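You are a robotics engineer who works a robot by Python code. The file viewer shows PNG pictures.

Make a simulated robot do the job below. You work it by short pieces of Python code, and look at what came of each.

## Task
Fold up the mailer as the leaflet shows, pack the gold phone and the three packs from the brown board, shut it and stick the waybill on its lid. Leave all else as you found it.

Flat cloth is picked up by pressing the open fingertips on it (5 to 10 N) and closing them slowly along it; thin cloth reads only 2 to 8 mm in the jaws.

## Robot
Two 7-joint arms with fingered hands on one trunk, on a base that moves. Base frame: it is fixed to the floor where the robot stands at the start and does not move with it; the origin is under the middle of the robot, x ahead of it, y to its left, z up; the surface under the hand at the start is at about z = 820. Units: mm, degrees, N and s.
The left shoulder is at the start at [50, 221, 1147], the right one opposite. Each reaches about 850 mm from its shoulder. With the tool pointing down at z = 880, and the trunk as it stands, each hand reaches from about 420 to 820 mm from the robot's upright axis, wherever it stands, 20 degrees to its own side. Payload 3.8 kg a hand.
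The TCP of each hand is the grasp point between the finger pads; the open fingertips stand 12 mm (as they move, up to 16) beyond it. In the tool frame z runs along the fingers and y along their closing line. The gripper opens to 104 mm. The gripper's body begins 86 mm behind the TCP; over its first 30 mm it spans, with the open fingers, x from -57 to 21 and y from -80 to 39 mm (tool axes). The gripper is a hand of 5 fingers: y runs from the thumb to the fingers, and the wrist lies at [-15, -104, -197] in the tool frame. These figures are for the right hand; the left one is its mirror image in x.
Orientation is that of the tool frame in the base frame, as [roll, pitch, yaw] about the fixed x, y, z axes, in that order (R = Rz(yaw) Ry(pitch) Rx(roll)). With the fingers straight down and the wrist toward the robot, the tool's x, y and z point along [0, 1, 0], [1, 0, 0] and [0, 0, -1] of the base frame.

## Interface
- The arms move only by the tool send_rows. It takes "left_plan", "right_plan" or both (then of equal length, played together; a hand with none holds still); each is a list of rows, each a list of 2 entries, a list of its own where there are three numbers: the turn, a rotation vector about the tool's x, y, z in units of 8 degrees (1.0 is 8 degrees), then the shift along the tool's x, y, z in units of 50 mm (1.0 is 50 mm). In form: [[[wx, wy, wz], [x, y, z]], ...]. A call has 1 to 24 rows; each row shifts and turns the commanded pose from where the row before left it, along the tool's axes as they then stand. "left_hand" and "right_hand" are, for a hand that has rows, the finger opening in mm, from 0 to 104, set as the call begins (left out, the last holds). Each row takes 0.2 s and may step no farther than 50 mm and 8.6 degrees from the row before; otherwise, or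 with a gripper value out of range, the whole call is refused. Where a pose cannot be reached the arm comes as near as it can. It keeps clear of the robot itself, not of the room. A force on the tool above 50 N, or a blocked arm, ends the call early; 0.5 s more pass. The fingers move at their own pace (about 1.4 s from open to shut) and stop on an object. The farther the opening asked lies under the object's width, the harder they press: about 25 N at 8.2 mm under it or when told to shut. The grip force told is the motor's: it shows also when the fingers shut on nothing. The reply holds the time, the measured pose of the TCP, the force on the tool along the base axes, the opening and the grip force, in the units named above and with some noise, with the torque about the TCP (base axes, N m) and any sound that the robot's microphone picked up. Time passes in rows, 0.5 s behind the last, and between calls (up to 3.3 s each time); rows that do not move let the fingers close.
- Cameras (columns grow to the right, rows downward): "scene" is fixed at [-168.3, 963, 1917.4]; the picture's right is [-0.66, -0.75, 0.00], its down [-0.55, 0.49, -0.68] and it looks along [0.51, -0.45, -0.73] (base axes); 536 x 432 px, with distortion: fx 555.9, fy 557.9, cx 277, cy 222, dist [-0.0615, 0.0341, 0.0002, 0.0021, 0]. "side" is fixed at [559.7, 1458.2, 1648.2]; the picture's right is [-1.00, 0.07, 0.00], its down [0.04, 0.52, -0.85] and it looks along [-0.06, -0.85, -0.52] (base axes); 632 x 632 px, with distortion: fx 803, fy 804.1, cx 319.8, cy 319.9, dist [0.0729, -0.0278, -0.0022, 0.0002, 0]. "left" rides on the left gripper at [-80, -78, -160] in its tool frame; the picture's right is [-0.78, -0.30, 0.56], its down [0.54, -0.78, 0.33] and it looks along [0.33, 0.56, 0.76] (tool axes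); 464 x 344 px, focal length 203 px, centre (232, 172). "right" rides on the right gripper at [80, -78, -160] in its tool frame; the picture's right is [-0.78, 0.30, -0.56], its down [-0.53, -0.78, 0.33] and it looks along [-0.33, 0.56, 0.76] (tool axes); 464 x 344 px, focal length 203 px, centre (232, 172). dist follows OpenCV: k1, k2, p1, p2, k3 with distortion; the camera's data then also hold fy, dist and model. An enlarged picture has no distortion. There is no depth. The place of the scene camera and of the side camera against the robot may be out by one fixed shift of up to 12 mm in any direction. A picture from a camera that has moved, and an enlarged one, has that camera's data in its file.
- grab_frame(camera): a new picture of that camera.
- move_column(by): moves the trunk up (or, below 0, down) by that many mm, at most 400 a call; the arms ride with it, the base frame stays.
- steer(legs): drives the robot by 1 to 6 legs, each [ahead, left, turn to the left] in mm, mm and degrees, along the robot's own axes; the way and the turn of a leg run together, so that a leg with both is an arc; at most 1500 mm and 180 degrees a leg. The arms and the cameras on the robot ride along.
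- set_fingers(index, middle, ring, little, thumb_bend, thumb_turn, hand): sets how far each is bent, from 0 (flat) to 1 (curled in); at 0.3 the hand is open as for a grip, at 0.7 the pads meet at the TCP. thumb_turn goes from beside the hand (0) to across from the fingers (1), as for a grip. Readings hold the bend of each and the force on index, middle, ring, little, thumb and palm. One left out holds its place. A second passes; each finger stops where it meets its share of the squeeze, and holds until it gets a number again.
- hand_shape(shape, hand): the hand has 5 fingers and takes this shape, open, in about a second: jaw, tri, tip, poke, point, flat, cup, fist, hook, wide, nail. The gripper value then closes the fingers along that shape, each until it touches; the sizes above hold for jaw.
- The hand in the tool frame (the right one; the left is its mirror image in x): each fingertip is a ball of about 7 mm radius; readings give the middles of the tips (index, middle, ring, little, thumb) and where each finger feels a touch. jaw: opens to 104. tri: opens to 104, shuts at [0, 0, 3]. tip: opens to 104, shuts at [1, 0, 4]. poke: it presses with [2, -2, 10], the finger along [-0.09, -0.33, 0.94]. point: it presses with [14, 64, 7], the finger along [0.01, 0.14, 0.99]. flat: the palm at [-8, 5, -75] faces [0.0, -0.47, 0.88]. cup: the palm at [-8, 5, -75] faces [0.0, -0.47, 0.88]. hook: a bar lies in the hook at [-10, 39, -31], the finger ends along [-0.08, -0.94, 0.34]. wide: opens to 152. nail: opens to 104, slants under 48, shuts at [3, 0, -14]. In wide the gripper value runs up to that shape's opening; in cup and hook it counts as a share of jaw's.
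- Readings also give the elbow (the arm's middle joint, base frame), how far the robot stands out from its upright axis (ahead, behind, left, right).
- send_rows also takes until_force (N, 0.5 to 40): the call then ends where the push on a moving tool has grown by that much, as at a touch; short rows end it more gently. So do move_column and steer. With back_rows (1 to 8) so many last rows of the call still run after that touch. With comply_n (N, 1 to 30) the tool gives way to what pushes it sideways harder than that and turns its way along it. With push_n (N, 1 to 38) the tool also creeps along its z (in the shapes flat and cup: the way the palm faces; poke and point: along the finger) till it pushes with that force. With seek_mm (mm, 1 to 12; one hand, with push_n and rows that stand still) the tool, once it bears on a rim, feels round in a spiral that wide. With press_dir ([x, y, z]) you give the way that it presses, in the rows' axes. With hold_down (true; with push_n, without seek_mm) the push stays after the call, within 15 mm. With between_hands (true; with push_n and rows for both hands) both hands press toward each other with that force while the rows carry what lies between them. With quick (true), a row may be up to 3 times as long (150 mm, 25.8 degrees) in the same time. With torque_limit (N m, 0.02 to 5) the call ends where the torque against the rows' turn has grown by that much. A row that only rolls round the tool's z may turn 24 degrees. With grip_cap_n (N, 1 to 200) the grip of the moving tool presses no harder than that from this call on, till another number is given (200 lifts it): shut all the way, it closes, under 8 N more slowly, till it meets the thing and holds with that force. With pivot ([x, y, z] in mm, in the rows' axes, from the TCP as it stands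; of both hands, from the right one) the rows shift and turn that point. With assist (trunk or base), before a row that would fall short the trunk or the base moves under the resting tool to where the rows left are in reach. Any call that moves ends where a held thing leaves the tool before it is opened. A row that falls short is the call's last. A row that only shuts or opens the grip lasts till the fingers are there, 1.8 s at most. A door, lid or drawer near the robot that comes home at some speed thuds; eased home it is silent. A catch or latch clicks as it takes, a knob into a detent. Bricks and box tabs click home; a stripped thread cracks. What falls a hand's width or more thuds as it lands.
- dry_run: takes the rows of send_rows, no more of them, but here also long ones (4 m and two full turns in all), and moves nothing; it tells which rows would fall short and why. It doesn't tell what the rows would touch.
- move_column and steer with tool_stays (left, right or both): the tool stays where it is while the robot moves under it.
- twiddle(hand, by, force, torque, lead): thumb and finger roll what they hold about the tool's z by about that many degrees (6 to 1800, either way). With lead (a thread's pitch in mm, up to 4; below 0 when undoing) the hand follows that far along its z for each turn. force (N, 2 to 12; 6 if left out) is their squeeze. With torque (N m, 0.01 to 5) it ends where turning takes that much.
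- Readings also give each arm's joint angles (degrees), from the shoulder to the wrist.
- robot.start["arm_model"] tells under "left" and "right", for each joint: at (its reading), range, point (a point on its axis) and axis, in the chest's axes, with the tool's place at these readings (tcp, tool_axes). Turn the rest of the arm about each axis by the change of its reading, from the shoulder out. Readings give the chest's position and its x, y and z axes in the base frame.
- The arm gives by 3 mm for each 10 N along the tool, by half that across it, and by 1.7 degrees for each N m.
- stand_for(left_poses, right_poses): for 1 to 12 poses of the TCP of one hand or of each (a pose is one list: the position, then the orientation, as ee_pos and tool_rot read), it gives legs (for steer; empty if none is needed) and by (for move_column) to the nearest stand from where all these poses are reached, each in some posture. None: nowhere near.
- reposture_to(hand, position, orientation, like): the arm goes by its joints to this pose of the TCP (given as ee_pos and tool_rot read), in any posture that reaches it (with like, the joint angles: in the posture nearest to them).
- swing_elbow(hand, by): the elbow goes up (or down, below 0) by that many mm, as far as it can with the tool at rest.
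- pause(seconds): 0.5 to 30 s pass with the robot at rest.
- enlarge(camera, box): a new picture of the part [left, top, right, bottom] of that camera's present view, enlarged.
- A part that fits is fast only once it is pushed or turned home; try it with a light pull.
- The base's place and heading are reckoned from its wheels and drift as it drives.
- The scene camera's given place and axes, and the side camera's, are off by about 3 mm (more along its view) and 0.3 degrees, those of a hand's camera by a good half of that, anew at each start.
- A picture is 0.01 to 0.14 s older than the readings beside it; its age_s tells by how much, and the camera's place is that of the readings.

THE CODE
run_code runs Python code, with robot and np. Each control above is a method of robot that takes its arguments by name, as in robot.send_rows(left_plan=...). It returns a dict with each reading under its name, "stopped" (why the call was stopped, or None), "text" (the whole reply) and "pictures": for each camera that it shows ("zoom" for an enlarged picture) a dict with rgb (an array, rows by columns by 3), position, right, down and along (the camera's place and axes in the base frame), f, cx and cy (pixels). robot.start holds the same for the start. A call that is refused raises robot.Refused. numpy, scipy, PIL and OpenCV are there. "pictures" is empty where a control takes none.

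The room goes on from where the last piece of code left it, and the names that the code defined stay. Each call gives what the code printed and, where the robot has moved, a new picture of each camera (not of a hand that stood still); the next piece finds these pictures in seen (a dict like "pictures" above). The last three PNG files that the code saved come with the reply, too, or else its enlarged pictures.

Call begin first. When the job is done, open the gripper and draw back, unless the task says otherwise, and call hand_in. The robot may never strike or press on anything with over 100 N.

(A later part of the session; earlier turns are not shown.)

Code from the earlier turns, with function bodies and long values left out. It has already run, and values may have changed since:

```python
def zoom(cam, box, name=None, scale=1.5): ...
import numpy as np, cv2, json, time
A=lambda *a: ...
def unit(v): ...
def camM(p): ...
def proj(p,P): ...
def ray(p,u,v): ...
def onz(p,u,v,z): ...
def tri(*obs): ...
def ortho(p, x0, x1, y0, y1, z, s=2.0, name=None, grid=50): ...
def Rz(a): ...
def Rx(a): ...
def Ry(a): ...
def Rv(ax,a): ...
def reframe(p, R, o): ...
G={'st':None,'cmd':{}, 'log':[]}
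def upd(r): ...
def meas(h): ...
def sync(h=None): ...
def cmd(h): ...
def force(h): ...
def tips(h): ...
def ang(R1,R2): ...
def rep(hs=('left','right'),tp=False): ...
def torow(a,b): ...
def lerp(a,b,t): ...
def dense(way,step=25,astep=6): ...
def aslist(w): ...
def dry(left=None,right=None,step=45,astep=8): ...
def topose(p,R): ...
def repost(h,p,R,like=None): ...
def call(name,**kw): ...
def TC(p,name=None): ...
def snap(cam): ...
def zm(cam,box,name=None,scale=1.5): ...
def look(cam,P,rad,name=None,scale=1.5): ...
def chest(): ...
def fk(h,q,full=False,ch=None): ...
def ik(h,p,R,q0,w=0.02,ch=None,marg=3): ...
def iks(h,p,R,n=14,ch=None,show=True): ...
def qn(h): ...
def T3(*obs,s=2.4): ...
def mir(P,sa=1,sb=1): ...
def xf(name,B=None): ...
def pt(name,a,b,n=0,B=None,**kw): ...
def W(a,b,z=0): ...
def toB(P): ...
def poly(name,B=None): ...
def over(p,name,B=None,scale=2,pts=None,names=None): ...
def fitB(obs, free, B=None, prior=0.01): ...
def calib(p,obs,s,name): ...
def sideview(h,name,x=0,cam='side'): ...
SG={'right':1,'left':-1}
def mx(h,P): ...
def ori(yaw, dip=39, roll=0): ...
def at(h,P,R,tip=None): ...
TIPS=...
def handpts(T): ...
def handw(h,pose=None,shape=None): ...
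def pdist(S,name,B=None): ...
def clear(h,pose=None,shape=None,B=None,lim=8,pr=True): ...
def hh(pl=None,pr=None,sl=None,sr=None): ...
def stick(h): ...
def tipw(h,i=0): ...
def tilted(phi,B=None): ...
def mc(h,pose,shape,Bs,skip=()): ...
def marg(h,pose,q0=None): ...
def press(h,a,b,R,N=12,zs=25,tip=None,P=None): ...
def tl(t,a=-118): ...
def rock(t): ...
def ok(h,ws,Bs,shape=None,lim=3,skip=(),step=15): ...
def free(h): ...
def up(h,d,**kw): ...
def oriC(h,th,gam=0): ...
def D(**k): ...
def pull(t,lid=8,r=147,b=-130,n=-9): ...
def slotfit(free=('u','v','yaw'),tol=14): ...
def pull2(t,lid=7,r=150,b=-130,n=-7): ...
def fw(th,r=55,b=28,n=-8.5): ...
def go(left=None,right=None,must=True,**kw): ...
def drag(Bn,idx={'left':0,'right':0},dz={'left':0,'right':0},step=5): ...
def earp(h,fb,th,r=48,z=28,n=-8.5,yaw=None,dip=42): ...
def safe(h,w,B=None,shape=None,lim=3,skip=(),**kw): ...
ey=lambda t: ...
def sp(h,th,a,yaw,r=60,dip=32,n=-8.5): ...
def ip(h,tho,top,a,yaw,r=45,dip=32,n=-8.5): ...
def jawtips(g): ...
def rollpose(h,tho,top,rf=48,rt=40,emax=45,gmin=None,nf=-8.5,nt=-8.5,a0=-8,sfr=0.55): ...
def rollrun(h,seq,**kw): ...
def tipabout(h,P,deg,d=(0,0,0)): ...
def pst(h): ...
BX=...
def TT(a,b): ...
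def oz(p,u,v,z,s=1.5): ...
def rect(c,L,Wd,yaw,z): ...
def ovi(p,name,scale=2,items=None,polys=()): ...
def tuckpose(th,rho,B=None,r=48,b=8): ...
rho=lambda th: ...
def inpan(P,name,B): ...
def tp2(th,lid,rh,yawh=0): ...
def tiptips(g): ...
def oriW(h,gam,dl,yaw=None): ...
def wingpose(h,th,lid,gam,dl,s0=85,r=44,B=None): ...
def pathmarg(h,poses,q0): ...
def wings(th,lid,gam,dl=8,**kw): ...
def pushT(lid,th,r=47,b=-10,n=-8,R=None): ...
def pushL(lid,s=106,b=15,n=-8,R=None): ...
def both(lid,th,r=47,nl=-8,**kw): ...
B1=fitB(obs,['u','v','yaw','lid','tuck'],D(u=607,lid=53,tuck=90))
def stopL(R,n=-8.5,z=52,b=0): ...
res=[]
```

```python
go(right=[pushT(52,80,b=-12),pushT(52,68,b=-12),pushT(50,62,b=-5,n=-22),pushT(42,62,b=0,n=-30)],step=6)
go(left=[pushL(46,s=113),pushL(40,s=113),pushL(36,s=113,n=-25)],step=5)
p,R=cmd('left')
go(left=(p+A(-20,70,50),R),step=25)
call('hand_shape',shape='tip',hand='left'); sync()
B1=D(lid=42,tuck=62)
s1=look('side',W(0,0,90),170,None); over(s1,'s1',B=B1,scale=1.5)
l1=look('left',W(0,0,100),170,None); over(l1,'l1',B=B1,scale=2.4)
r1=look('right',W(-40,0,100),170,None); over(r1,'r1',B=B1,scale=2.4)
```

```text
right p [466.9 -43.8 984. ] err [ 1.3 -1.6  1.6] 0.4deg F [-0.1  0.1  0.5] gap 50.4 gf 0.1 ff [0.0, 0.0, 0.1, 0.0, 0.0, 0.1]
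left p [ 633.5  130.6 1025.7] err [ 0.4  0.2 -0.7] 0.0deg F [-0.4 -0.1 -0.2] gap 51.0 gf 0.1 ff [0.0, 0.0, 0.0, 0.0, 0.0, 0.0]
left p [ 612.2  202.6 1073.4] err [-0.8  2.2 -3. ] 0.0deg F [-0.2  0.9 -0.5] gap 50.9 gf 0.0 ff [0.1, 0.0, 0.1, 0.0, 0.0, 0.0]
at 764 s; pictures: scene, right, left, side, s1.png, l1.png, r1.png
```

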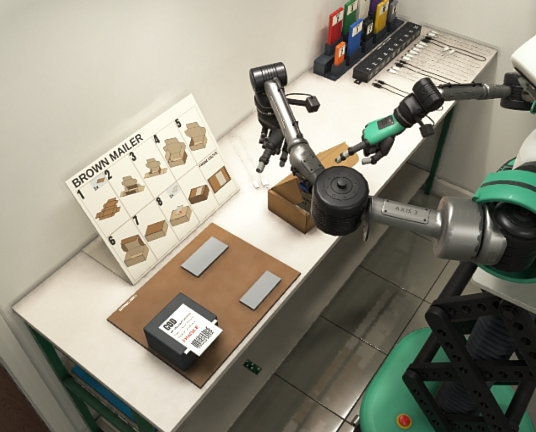

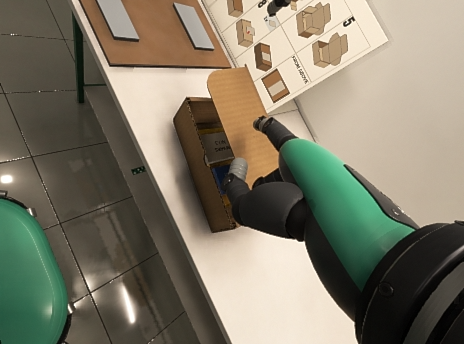

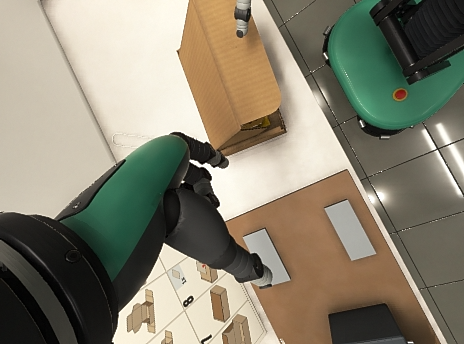

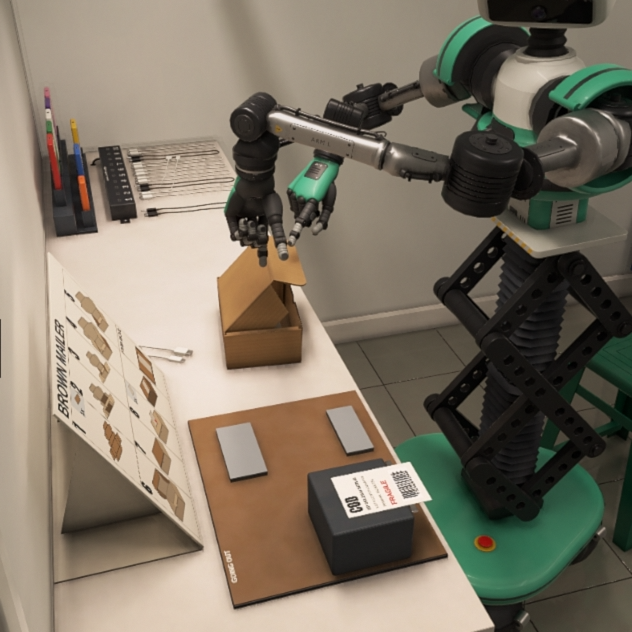

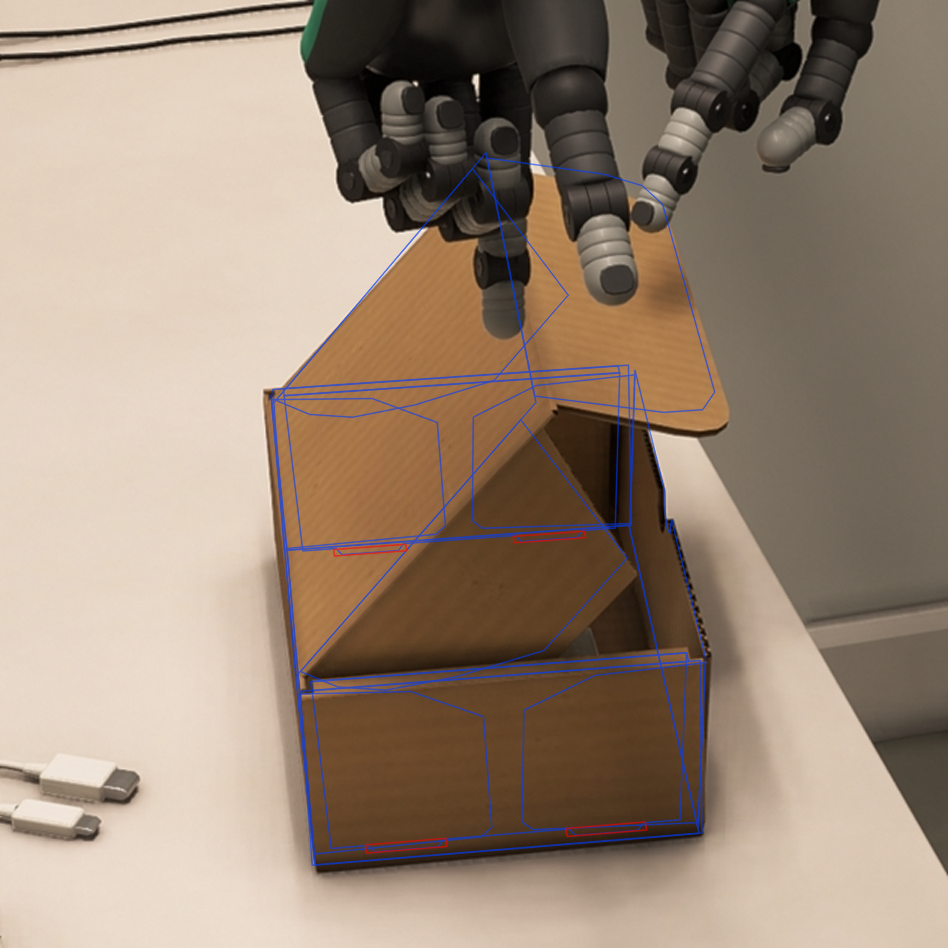

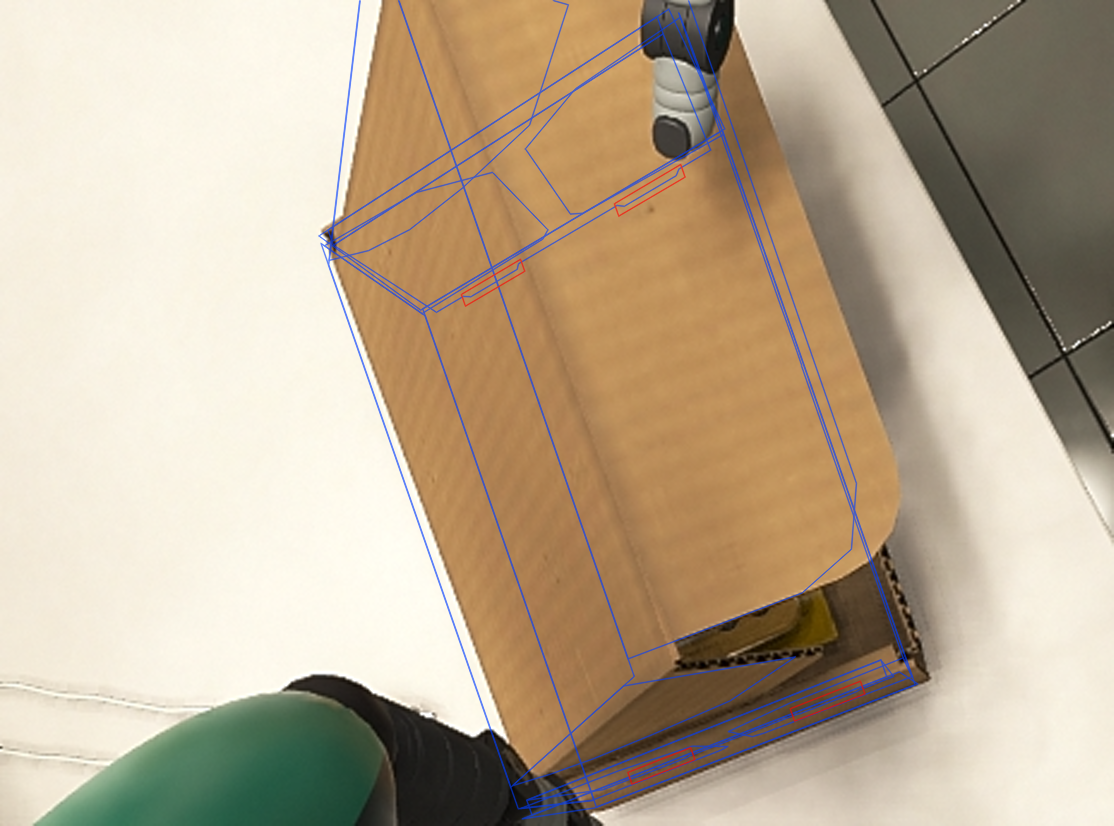

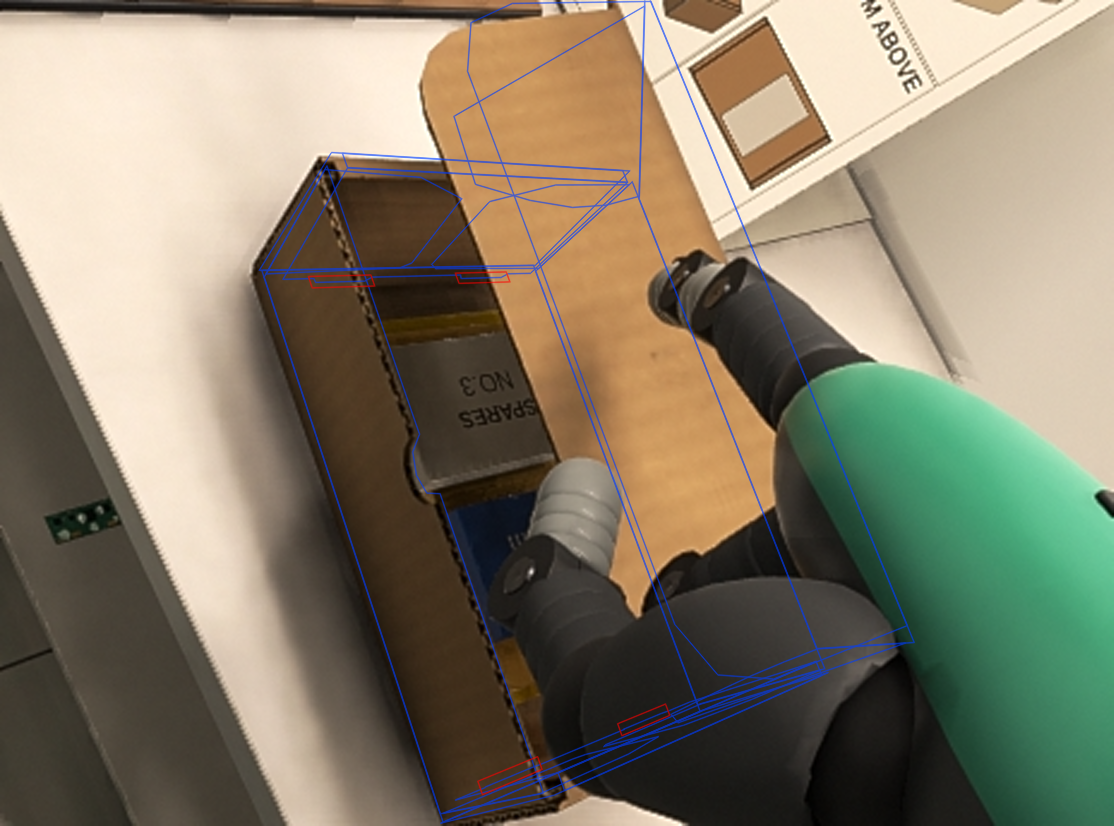

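```python
BX.update(u=603.8,v=19.5,lid=46.5,tuck=63,yaw=-7.4)
print(G['st']['left_fingertips'])
RS=ori(BX['yaw']-65,55,0)
P1=stopL(RS,n=-15,z=57,b=32)
w=[(P1[0]+A(0,25,110),RS),(P1[0]+A(0,0,40),RS),P1]
print(min(hh(P,meas('right'),'tip','stick')[0] for P in dense({'left':w},15,8)['left']))
safe('left',w,shape='tip',step=20,lim=2)
print(inpan(tipw('left',0),'B',BX))
s1=look('side',W(0,0,90),170,None); over(s1,'s1',scale=1.5)
c2=look('scene',W(10,0,80),180,None); over(c2,'c2',scale=2)
```

```text
[[-0.7, 58.8, 2.1], [8.5, -5.3, -47.8], [24.9, -8.5, -56.8], [35.1, -10.2, -64.5], [-2.3, -55.9, 3.1]]
86.3
clear left (6.5, 'lid', 'idx', 15, 17)
left p [676.   89.2 897.4] err [ 0.4 -3.2  1.5] 0.2deg F [-0.5  0.  -0.2] gap 92.4 gf 0.0 ff [0.0, 0.0, 0.0, 0.1, 0.0, 0.0]
[125.8  27.4 -17.7]
at 770 s; pictures: scene, left, side, s1.png, c2.png
```

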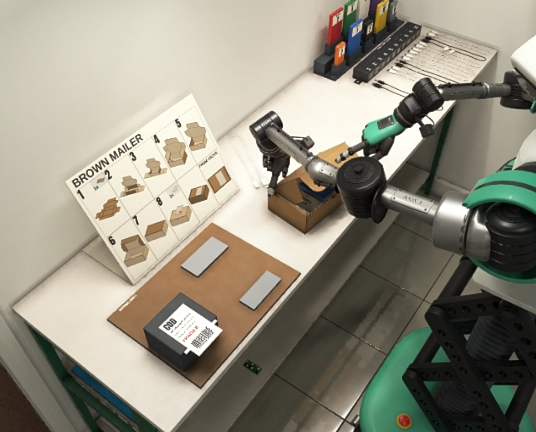

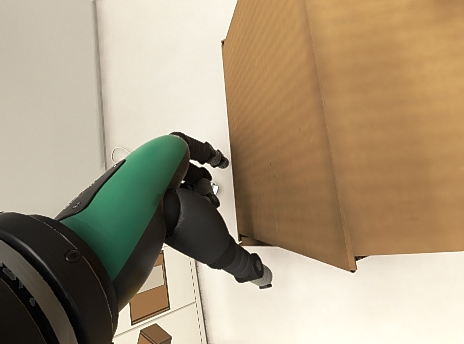

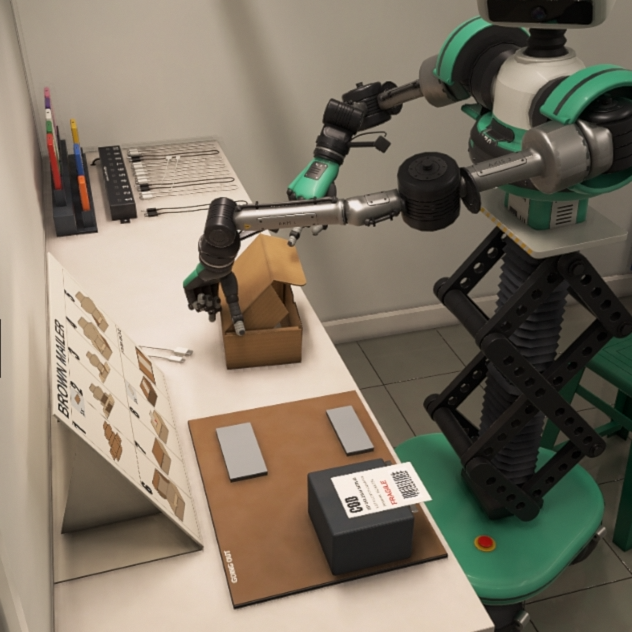

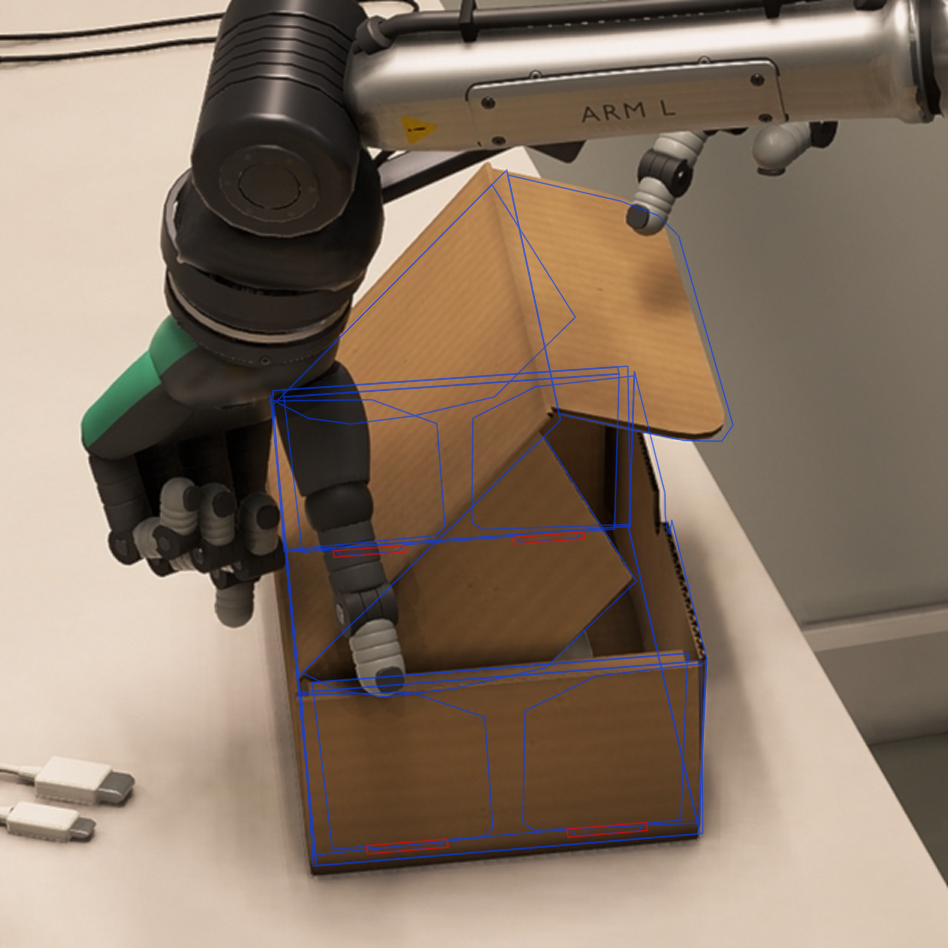

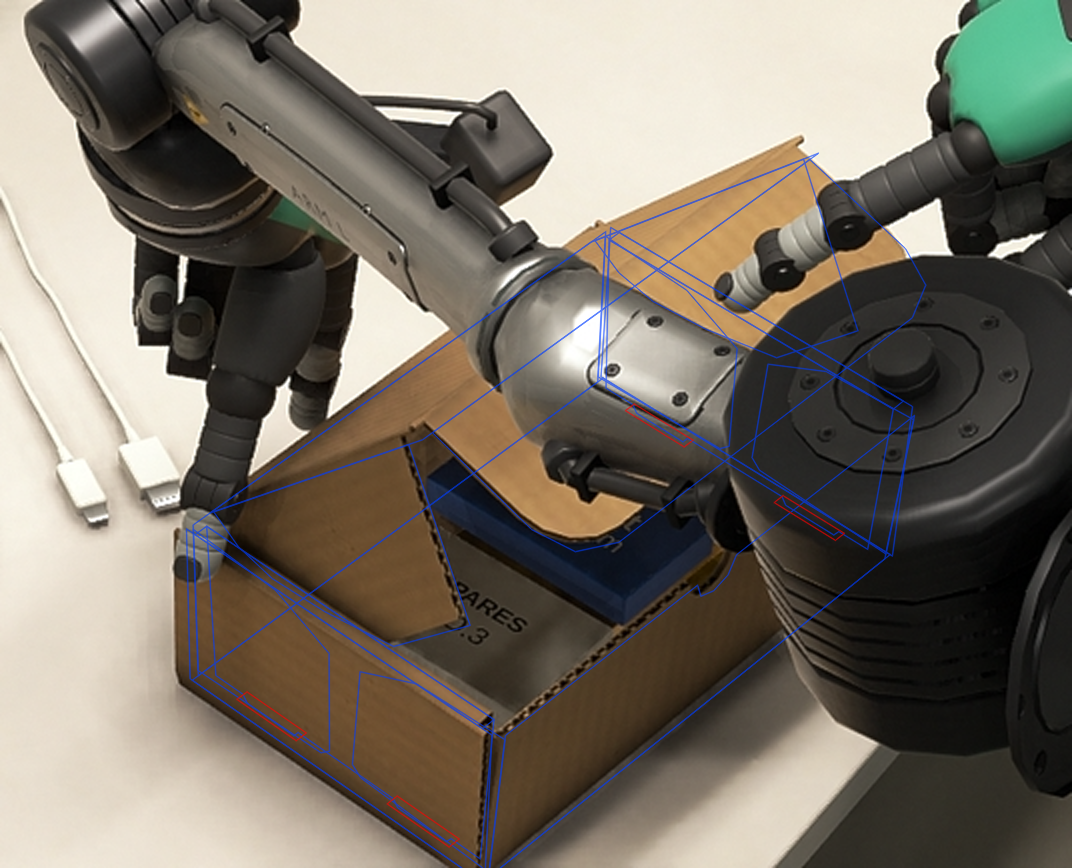

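```python
P2=stopL(RS,n=4,z=54,b=32)
go(left=[stopL(RS,n=-13,z=54,b=32),P2],step=3,hold=1)
tl_=tipw('left',0); print(inpan(tl_,'B',BX))
n_=inpan(tl_,'B',BX)[2]+7.3
BX.update(u=BX['u']-n_*np.cos(np.radians(7.4)),v=BX['v']+n_*np.sin(np.radians(7.4)))
P1=pushT(46.5,63,b=26,n=-24)
print(hh(meas('left'),P1,'tip','stick'),[hh(meas('left'),pushT(l,t,b=26),'tip','stick') for l,t in ((46,63),(50,100),(66,103))])
safe('right',[P1],shape='stick',step=12)
l1=look('left',W(20,0,100),170,None); over(l1,'l1',scale=2.4)
r1=look('right',W(-40,0,100),170,None); over(r1,'r1',scale=2.4)
s1=look('side',W(0,0,90),170,None); over(s1,'s1',scale=1.5)
```

```text
left p [657.7  95.5 893.6] err [1.1 0.5 0.2] 0.1deg F [ 0.9  0.3 -1.1] gap 95.2 gf 0.1 ff [1.0, 0.0, 0.0, 0.0, 0.1, 0.1]
[121.4  32.9   1.9]
(82.1, 'cam', 'idx') [(89.4, 'cam', 'idx'), (111.8, 'cam', 'idx'), (131.3, 'idx', 'idx')]
clear right (9.8, 'tuck', 'idx', 2, 3)
right p [450.  -15.  965.3] err [-0.5  0.1  0.7] 0.2deg F [-0.3  0.1  0.4] gap 50.4 gf 0.0 ff [0.0, 0.0, 0.0, 0.1, 0.0, 0.0]
at 777 s; pictures: scene, right, left, side, l1.png, r1.png, s1.png
```

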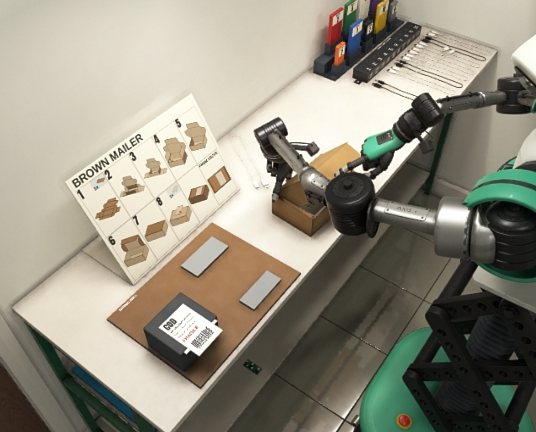

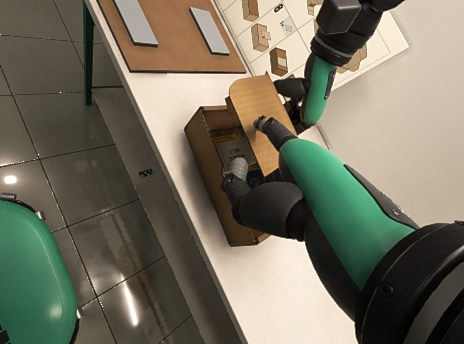

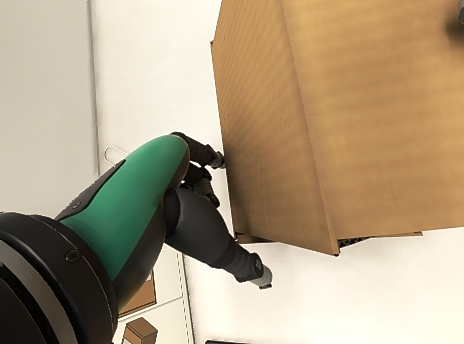

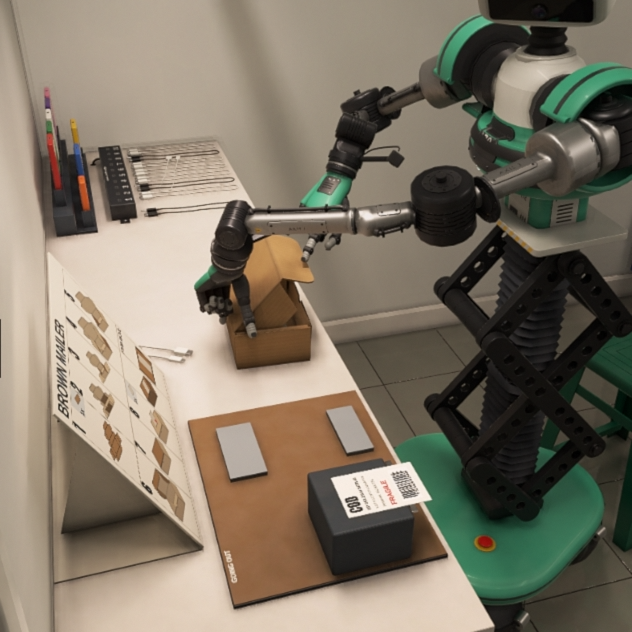

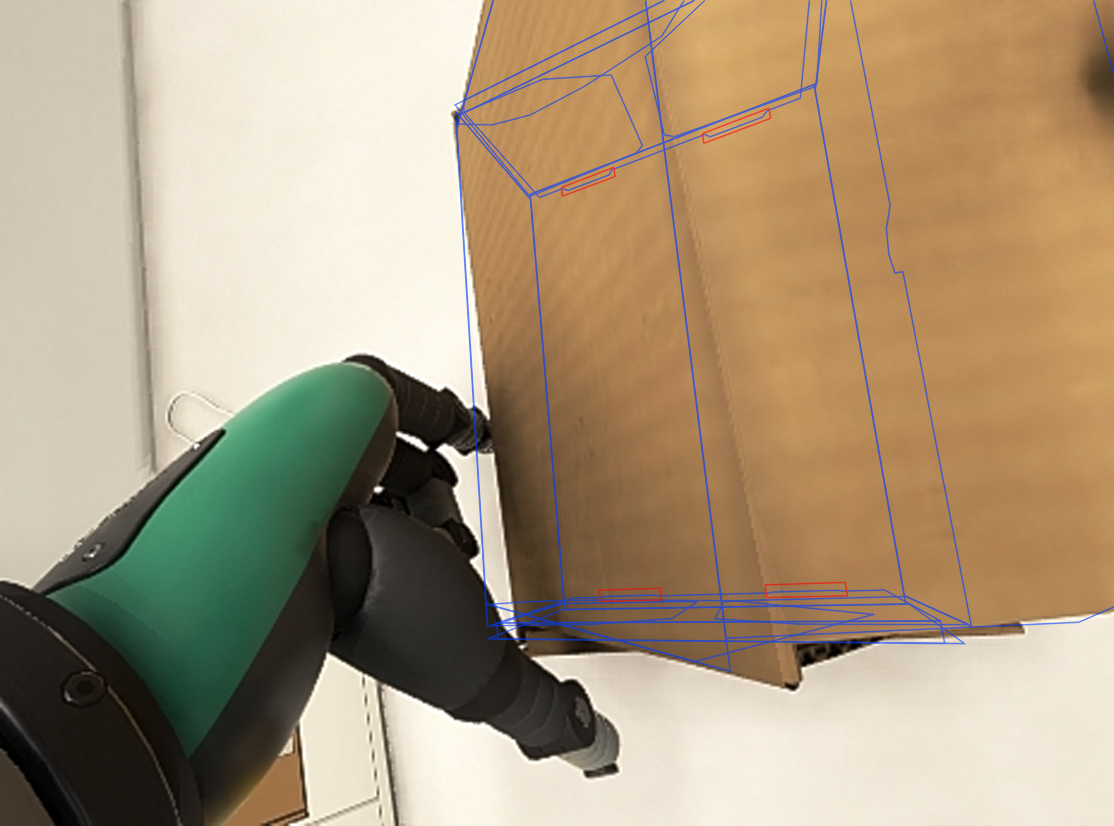

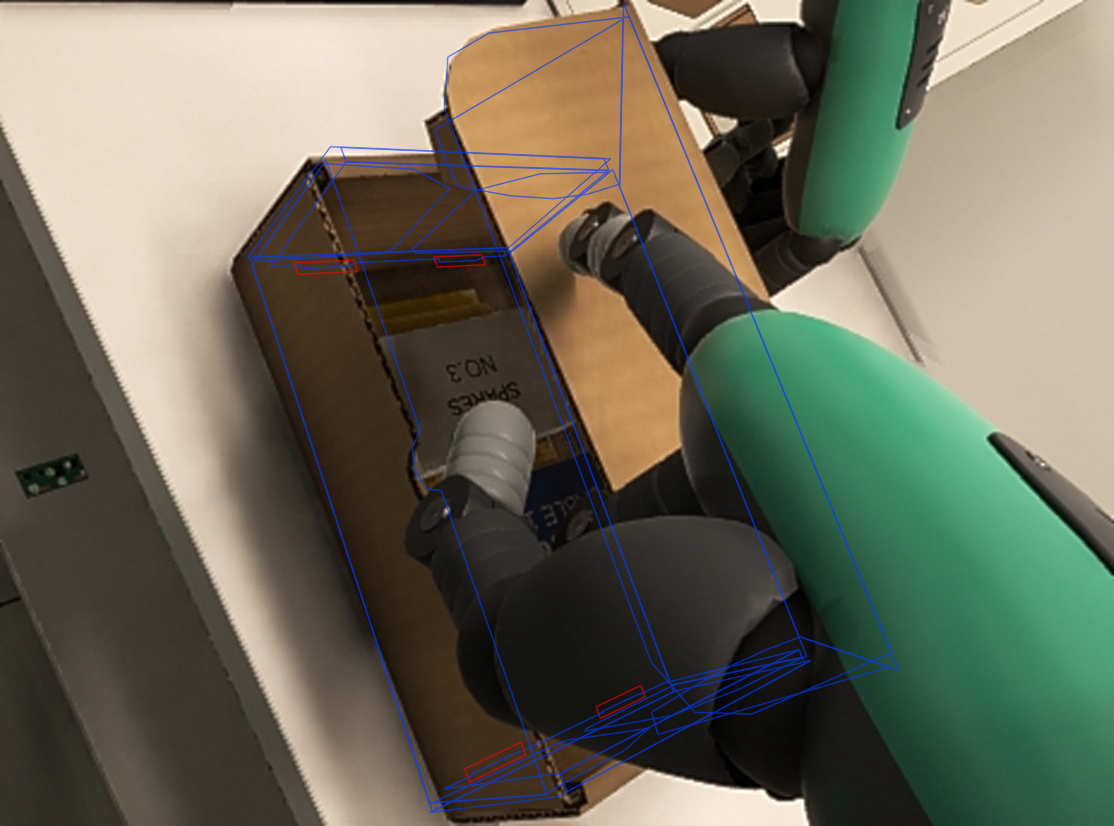

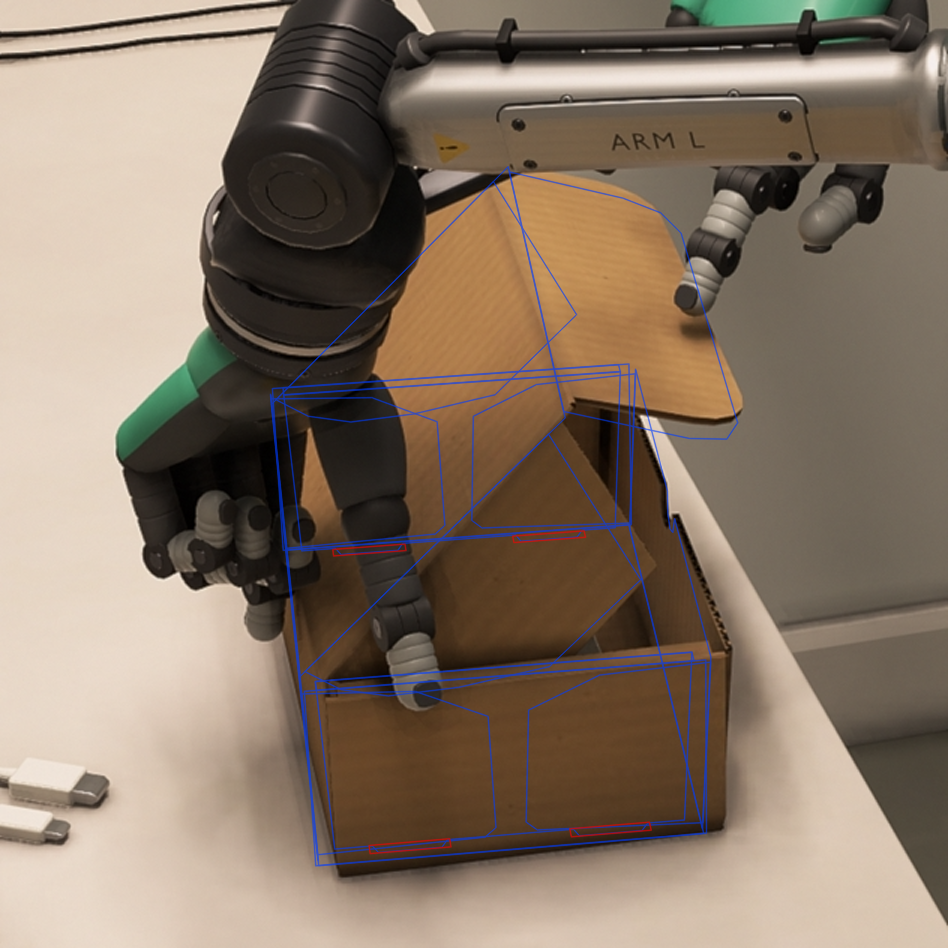

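```python
obs=[(r1,'F',-137.5,105,311,172,2.4),(r1,'F',-137.5,-105,568,803,2.4),(r1,'base',-68.5,108,231,270,2.4),(r1,'base',-68.5,-108,450,820,2.4),(r1,'wL',240,159,427,122,2.4),
(l1,'B',137.5,-105,456,118,2.4),(l1,'lid',268,97,793,686,2.4),(l1,'B',137.5,105,522,636,2.4),
(s1,'lid',268,97,572,405,1.5),(s1,'wL',240,159,655,567,1.5),(s1,'tuck',332,73,741,400,1.5)]
B1=fitB(obs,['u','v','yaw','lid','tuck'],D(yaw=-4))
BX.update({k:B1[k] for k in ('u','v','yaw','lid','tuck')})
print(inpan(tipw('left',0),'B',BX),inpan(tipw('right',0),'tuck',BX))
def tstep(lid,th,r=47,**kw):
    k=dict(step=4,astep=4); k.update(kw)
    go(right=pushT(lid,th,r,b=27),**k)
    B1=D(lid=lid,tuck=th); print('  ',lid,th,inpan(tipw('right',0),'tuck',B1),force('left'),G['st']['left_finger forces'][0])
    if max(np.linalg.norm(force(h)) for h in SG)>12: raise RuntimeError('force')
for lid,th,r in [(46.5,64,48),(46.5,78,48),(47,92,48),(49,102,47),(54,104,47)]: tstep(lid,th,r)
B1=D(lid=54,tuck=104)
r1=look('right',W(-40,0,100),150,None); over(r1,'r1',B=B1,scale=2.4)
s1=look('side',W(-20,0,80),130,None); over(s1,'s1',B=B1,scale=1.5)
```

```text
{'u': 592.0, 'v': 20.9, 'yaw': -3.9, 'lid': 44.1, 'tuck': 64.2} res [1.6 2.1 1.4 3.  1.9 4.  4.6 4.1 2.1 2.8 1.5]
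[121.8  28.1 -12.1] [321.6  27.5 -15.9]
right p [449.8 -19.6 947.4] err [-0.2 -1.  -0.8] 0.3deg F [0.1 0.6 0.9] gap 51.0 gf 0.8 ff [1.1, 0.0, 0.0, 0.0, 0.0, 0.0]
   46.5 64 [319.8  22.4  -2.5] [ 0.1 -0.4  0.3] 0.0
right p [452.7 -17.9 935.8] err [-0.7  0.8 -1.1] 0.3deg F [-1.9  0.4  1. ] gap 59.0 gf 0.5 ff [1.0, 0.1, 0.1, 0.1, 0.0, 0.1]
   46.5 78 [311.7  29.9 -10.5] [-0.1  0.5 -0.3] 0.1
right p [459.7 -18.9 926.4] err [0.9 0.3 0.9] 0.5deg F [-2.4  0.1  1. ] gap 55.4 gf 1.5 ff [2.9, 0.1, 0.0, 0.0, 0.1, 0.1]
   47 92 [311.3  22.4  -6.2] [ 0.9 -0.7  0.4] 1.2
right p [460.8 -18.1 915.5] err [-2.5  1.4 -0.3] 0.3deg F [-2.2  0.9  1.5] gap 52.2 gf 0.9 ff [2.9, 0.0, 0.1, 0.1, 0.0, 0.0]
   49 102 [319.7  22.5  -8.4] [1.3 0.6 0.4] 1.4
right p [460.8 -19.4 903.7] err [ 0.2 -0.1  0.1] 0.4deg F [-1.4  1.6  1.8] gap 56.2 gf 1.5 ff [2.7, 0.0, 0.1, 0.0, 0.0, 0.1]
   54 104 [311.1  23.6  -6. ] [ 2.9 -1.1 -0.7] 2.7
at 784 s; pictures: scene, right, left, side, r1.png, s1.png
```

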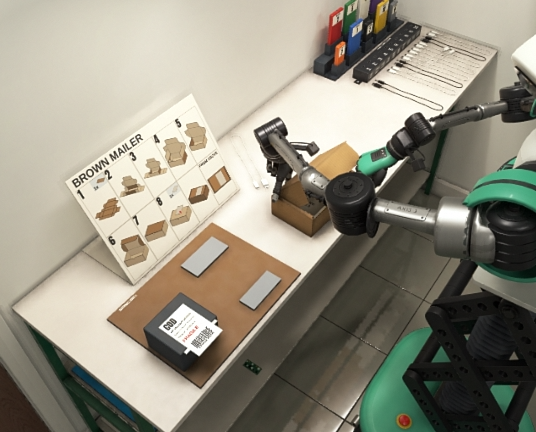

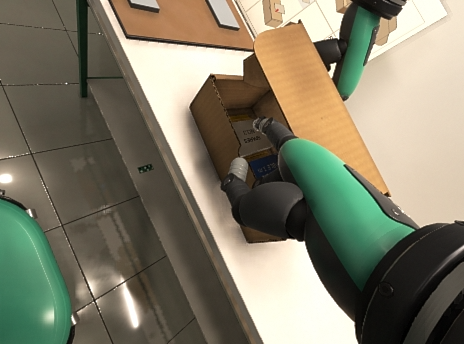

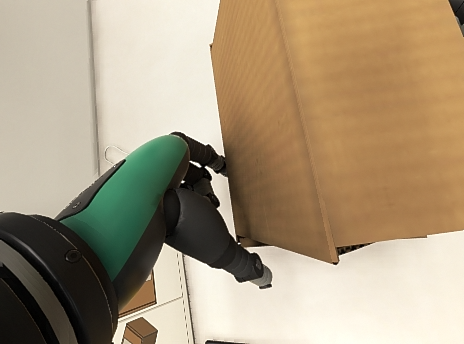

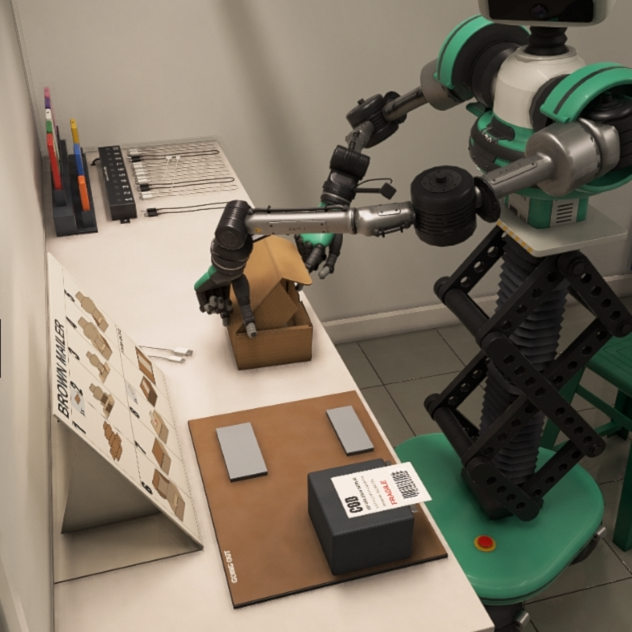

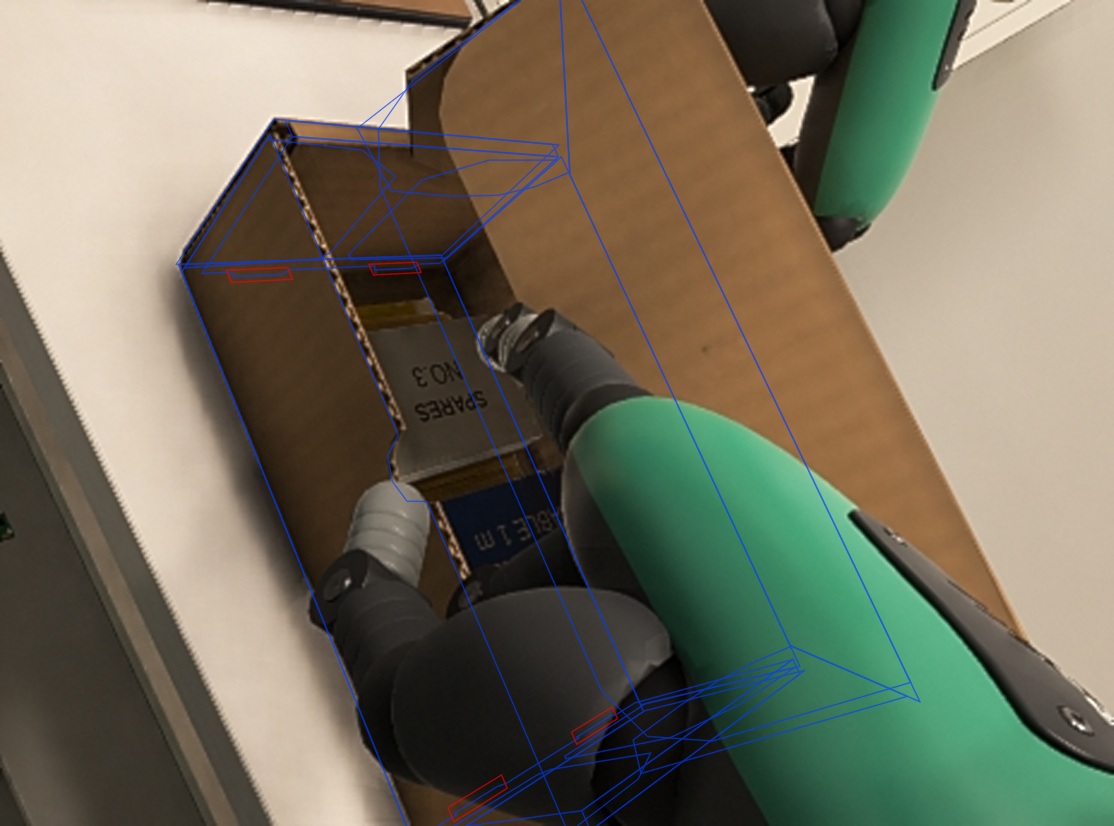

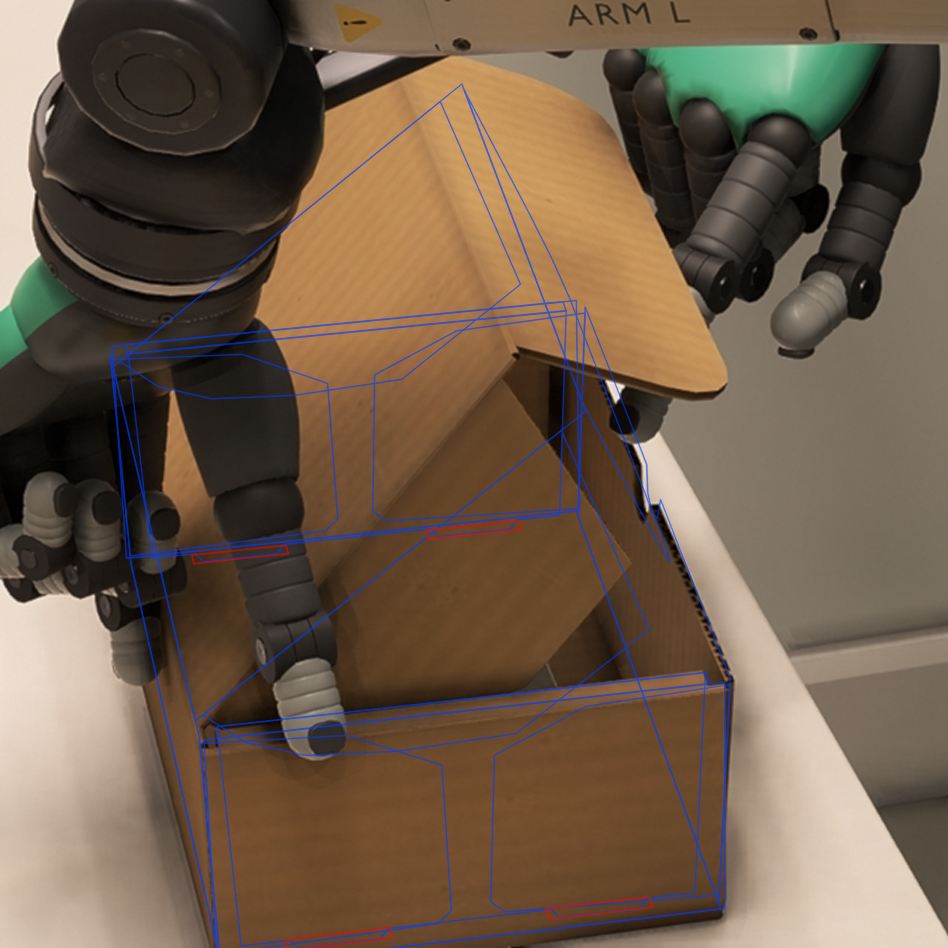

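```python
p,R=cmd('right'); d=Rz(BX['yaw'])
go(right=[(p+d@A(-25,0,5),R),(p+d@A(-45,0,20),R),(p+d@A(-45,-20,90),R)],step=8)
BX.update(lid=44,tuck=64)
def cpose(lid,th,r=38,s=100,b=24,nt=-8,nl=-8,B=None):
    B1=dict(B or BX,lid=lid,tuck=th)
    T_=pt('tuck',268+r,b,nt,B1); F_=pt('lid',137.5+s,b,nl,B1)
    y=unit(F_-T_); x=Rz(B1['yaw'])@A(0,1,0); R=np.array([x,y,np.cross(x,y)]).T
    return ((T_+F_)/2-R@A(0,0,3.5),R), float(np.linalg.norm(F_-T_)-14)
sq=[(44,64),(47,80),(50,95),(54,103),(60,103),(66,103),(72,103)]
q=qn('right')
for lid,th in sq:
    P,g=cpose(lid,th); TIPS['jaw']=jawtips(g); e,m,q=marg('right',P,q)
    S_=handw('right',P,'jaw'); B1=D(lid=lid,tuck=th)
    print(lid,th,round(g),P[0],P[1][:,2],e,m,q,[(k,round(float(pdist(S_,k,B1).min()),1)) for k in ('lid','tuck','F')],hh(meas('left'),P,'tip','jaw'),toB(pt('tuck',332,0,-1.5,B1)))
print(Rz(-12.3)@A(*G['st']['left_elbow']))
r1=look('right',W(-40,0,100),170,None); over(r1,'r1',scale=2.4)
s1=look('side',W(-20,0,80),150,None); over(s1,'s1',scale=1.5)
```

```text
right p [413.9 -36.1 992.6] err [-0.5  0.1 -1. ] 0.3deg F [-0.7  0.1  0. ] gap 50.4 gf 0.1 ff [0.0, 0.0, 0.0, 0.0, 0.0, 0.0]
44 64 53 [569.   46.5 981.3] [-0.2  0.  -1. ] 0.0 18 [ 65.  13. -62.  88.  37. -97.  63.] [('lid', -0.6), ('tuck', -0.3), ('F', 85.8)] (11.8, 'cam', 'thumb') [-81.1  -0.  150.8]
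47 80 49 [565.4  46.8 971.1] [-0.  0. -1.] 0.0 21 [ 62.  17. -67.  98.  26. -93.  69.] [('lid', -0.6), ('tuck', -0.3), ('F', 68.5)] (14.4, 'cam', 'palm') [-77.2  -0.  126.8]
50 95 44 [563.7  46.9 961.7] [ 0.2 -0.  -1. ] 0.0 24 [ 60.  20. -73. 104.  12. -90.  76.] [('lid', -0.5), ('tuck', -0.3), ('F', 53.8)] (20.5, 'cam', 'palm') [-68.2   0.  107.2]
54 103 41 [560.8  47.1 952.8] [ 0.3 -0.  -0.9] 0.0 26 [ 58.  21. -78. 107.   1. -89.  81.] [('lid', -0.5), ('tuck', -0.3), ('F', 41.6)] (28.5, 'cam', 'palm') [-62.6  -0.   93.1]
60 103 41 [555.   47.5 941.8] [ 0.4 -0.  -0.9] 0.0 26 [ 56.  22. -82. 108.  -8. -89.  85.] [('lid', -0.5), ('tuck', -0.3), ('F', 27.4)] (41.1, 'cam', 'palm') [-64.2  -0.   79.2]
66 103 41 [550.4  47.8 930.3] [ 0.5 -0.  -0.8] 0.0 26 [ 54.  22. -86. 107. -17. -88.  90.] [('lid', -0.5), ('tuck', -0.3), ('F', 13.2)] (56.3, 'cam', 'idx') [-64.3  -0.   65.3]
72 103 41 [547.   48.  918.3] [ 0.6 -0.  -0.8] 0.0 26 [ 53.  21. -90. 105. -26. -88.  94.] [('lid', -0.5), ('tuck', -0.3), ('F', -0.7)] (71.0, 'palm', 'mid') [-62.9  -0.   51.4]
[ 358.8  280.1 1162.9]
at 789 s; pictures: scene, right, left, side, r1.png, s1.png
```

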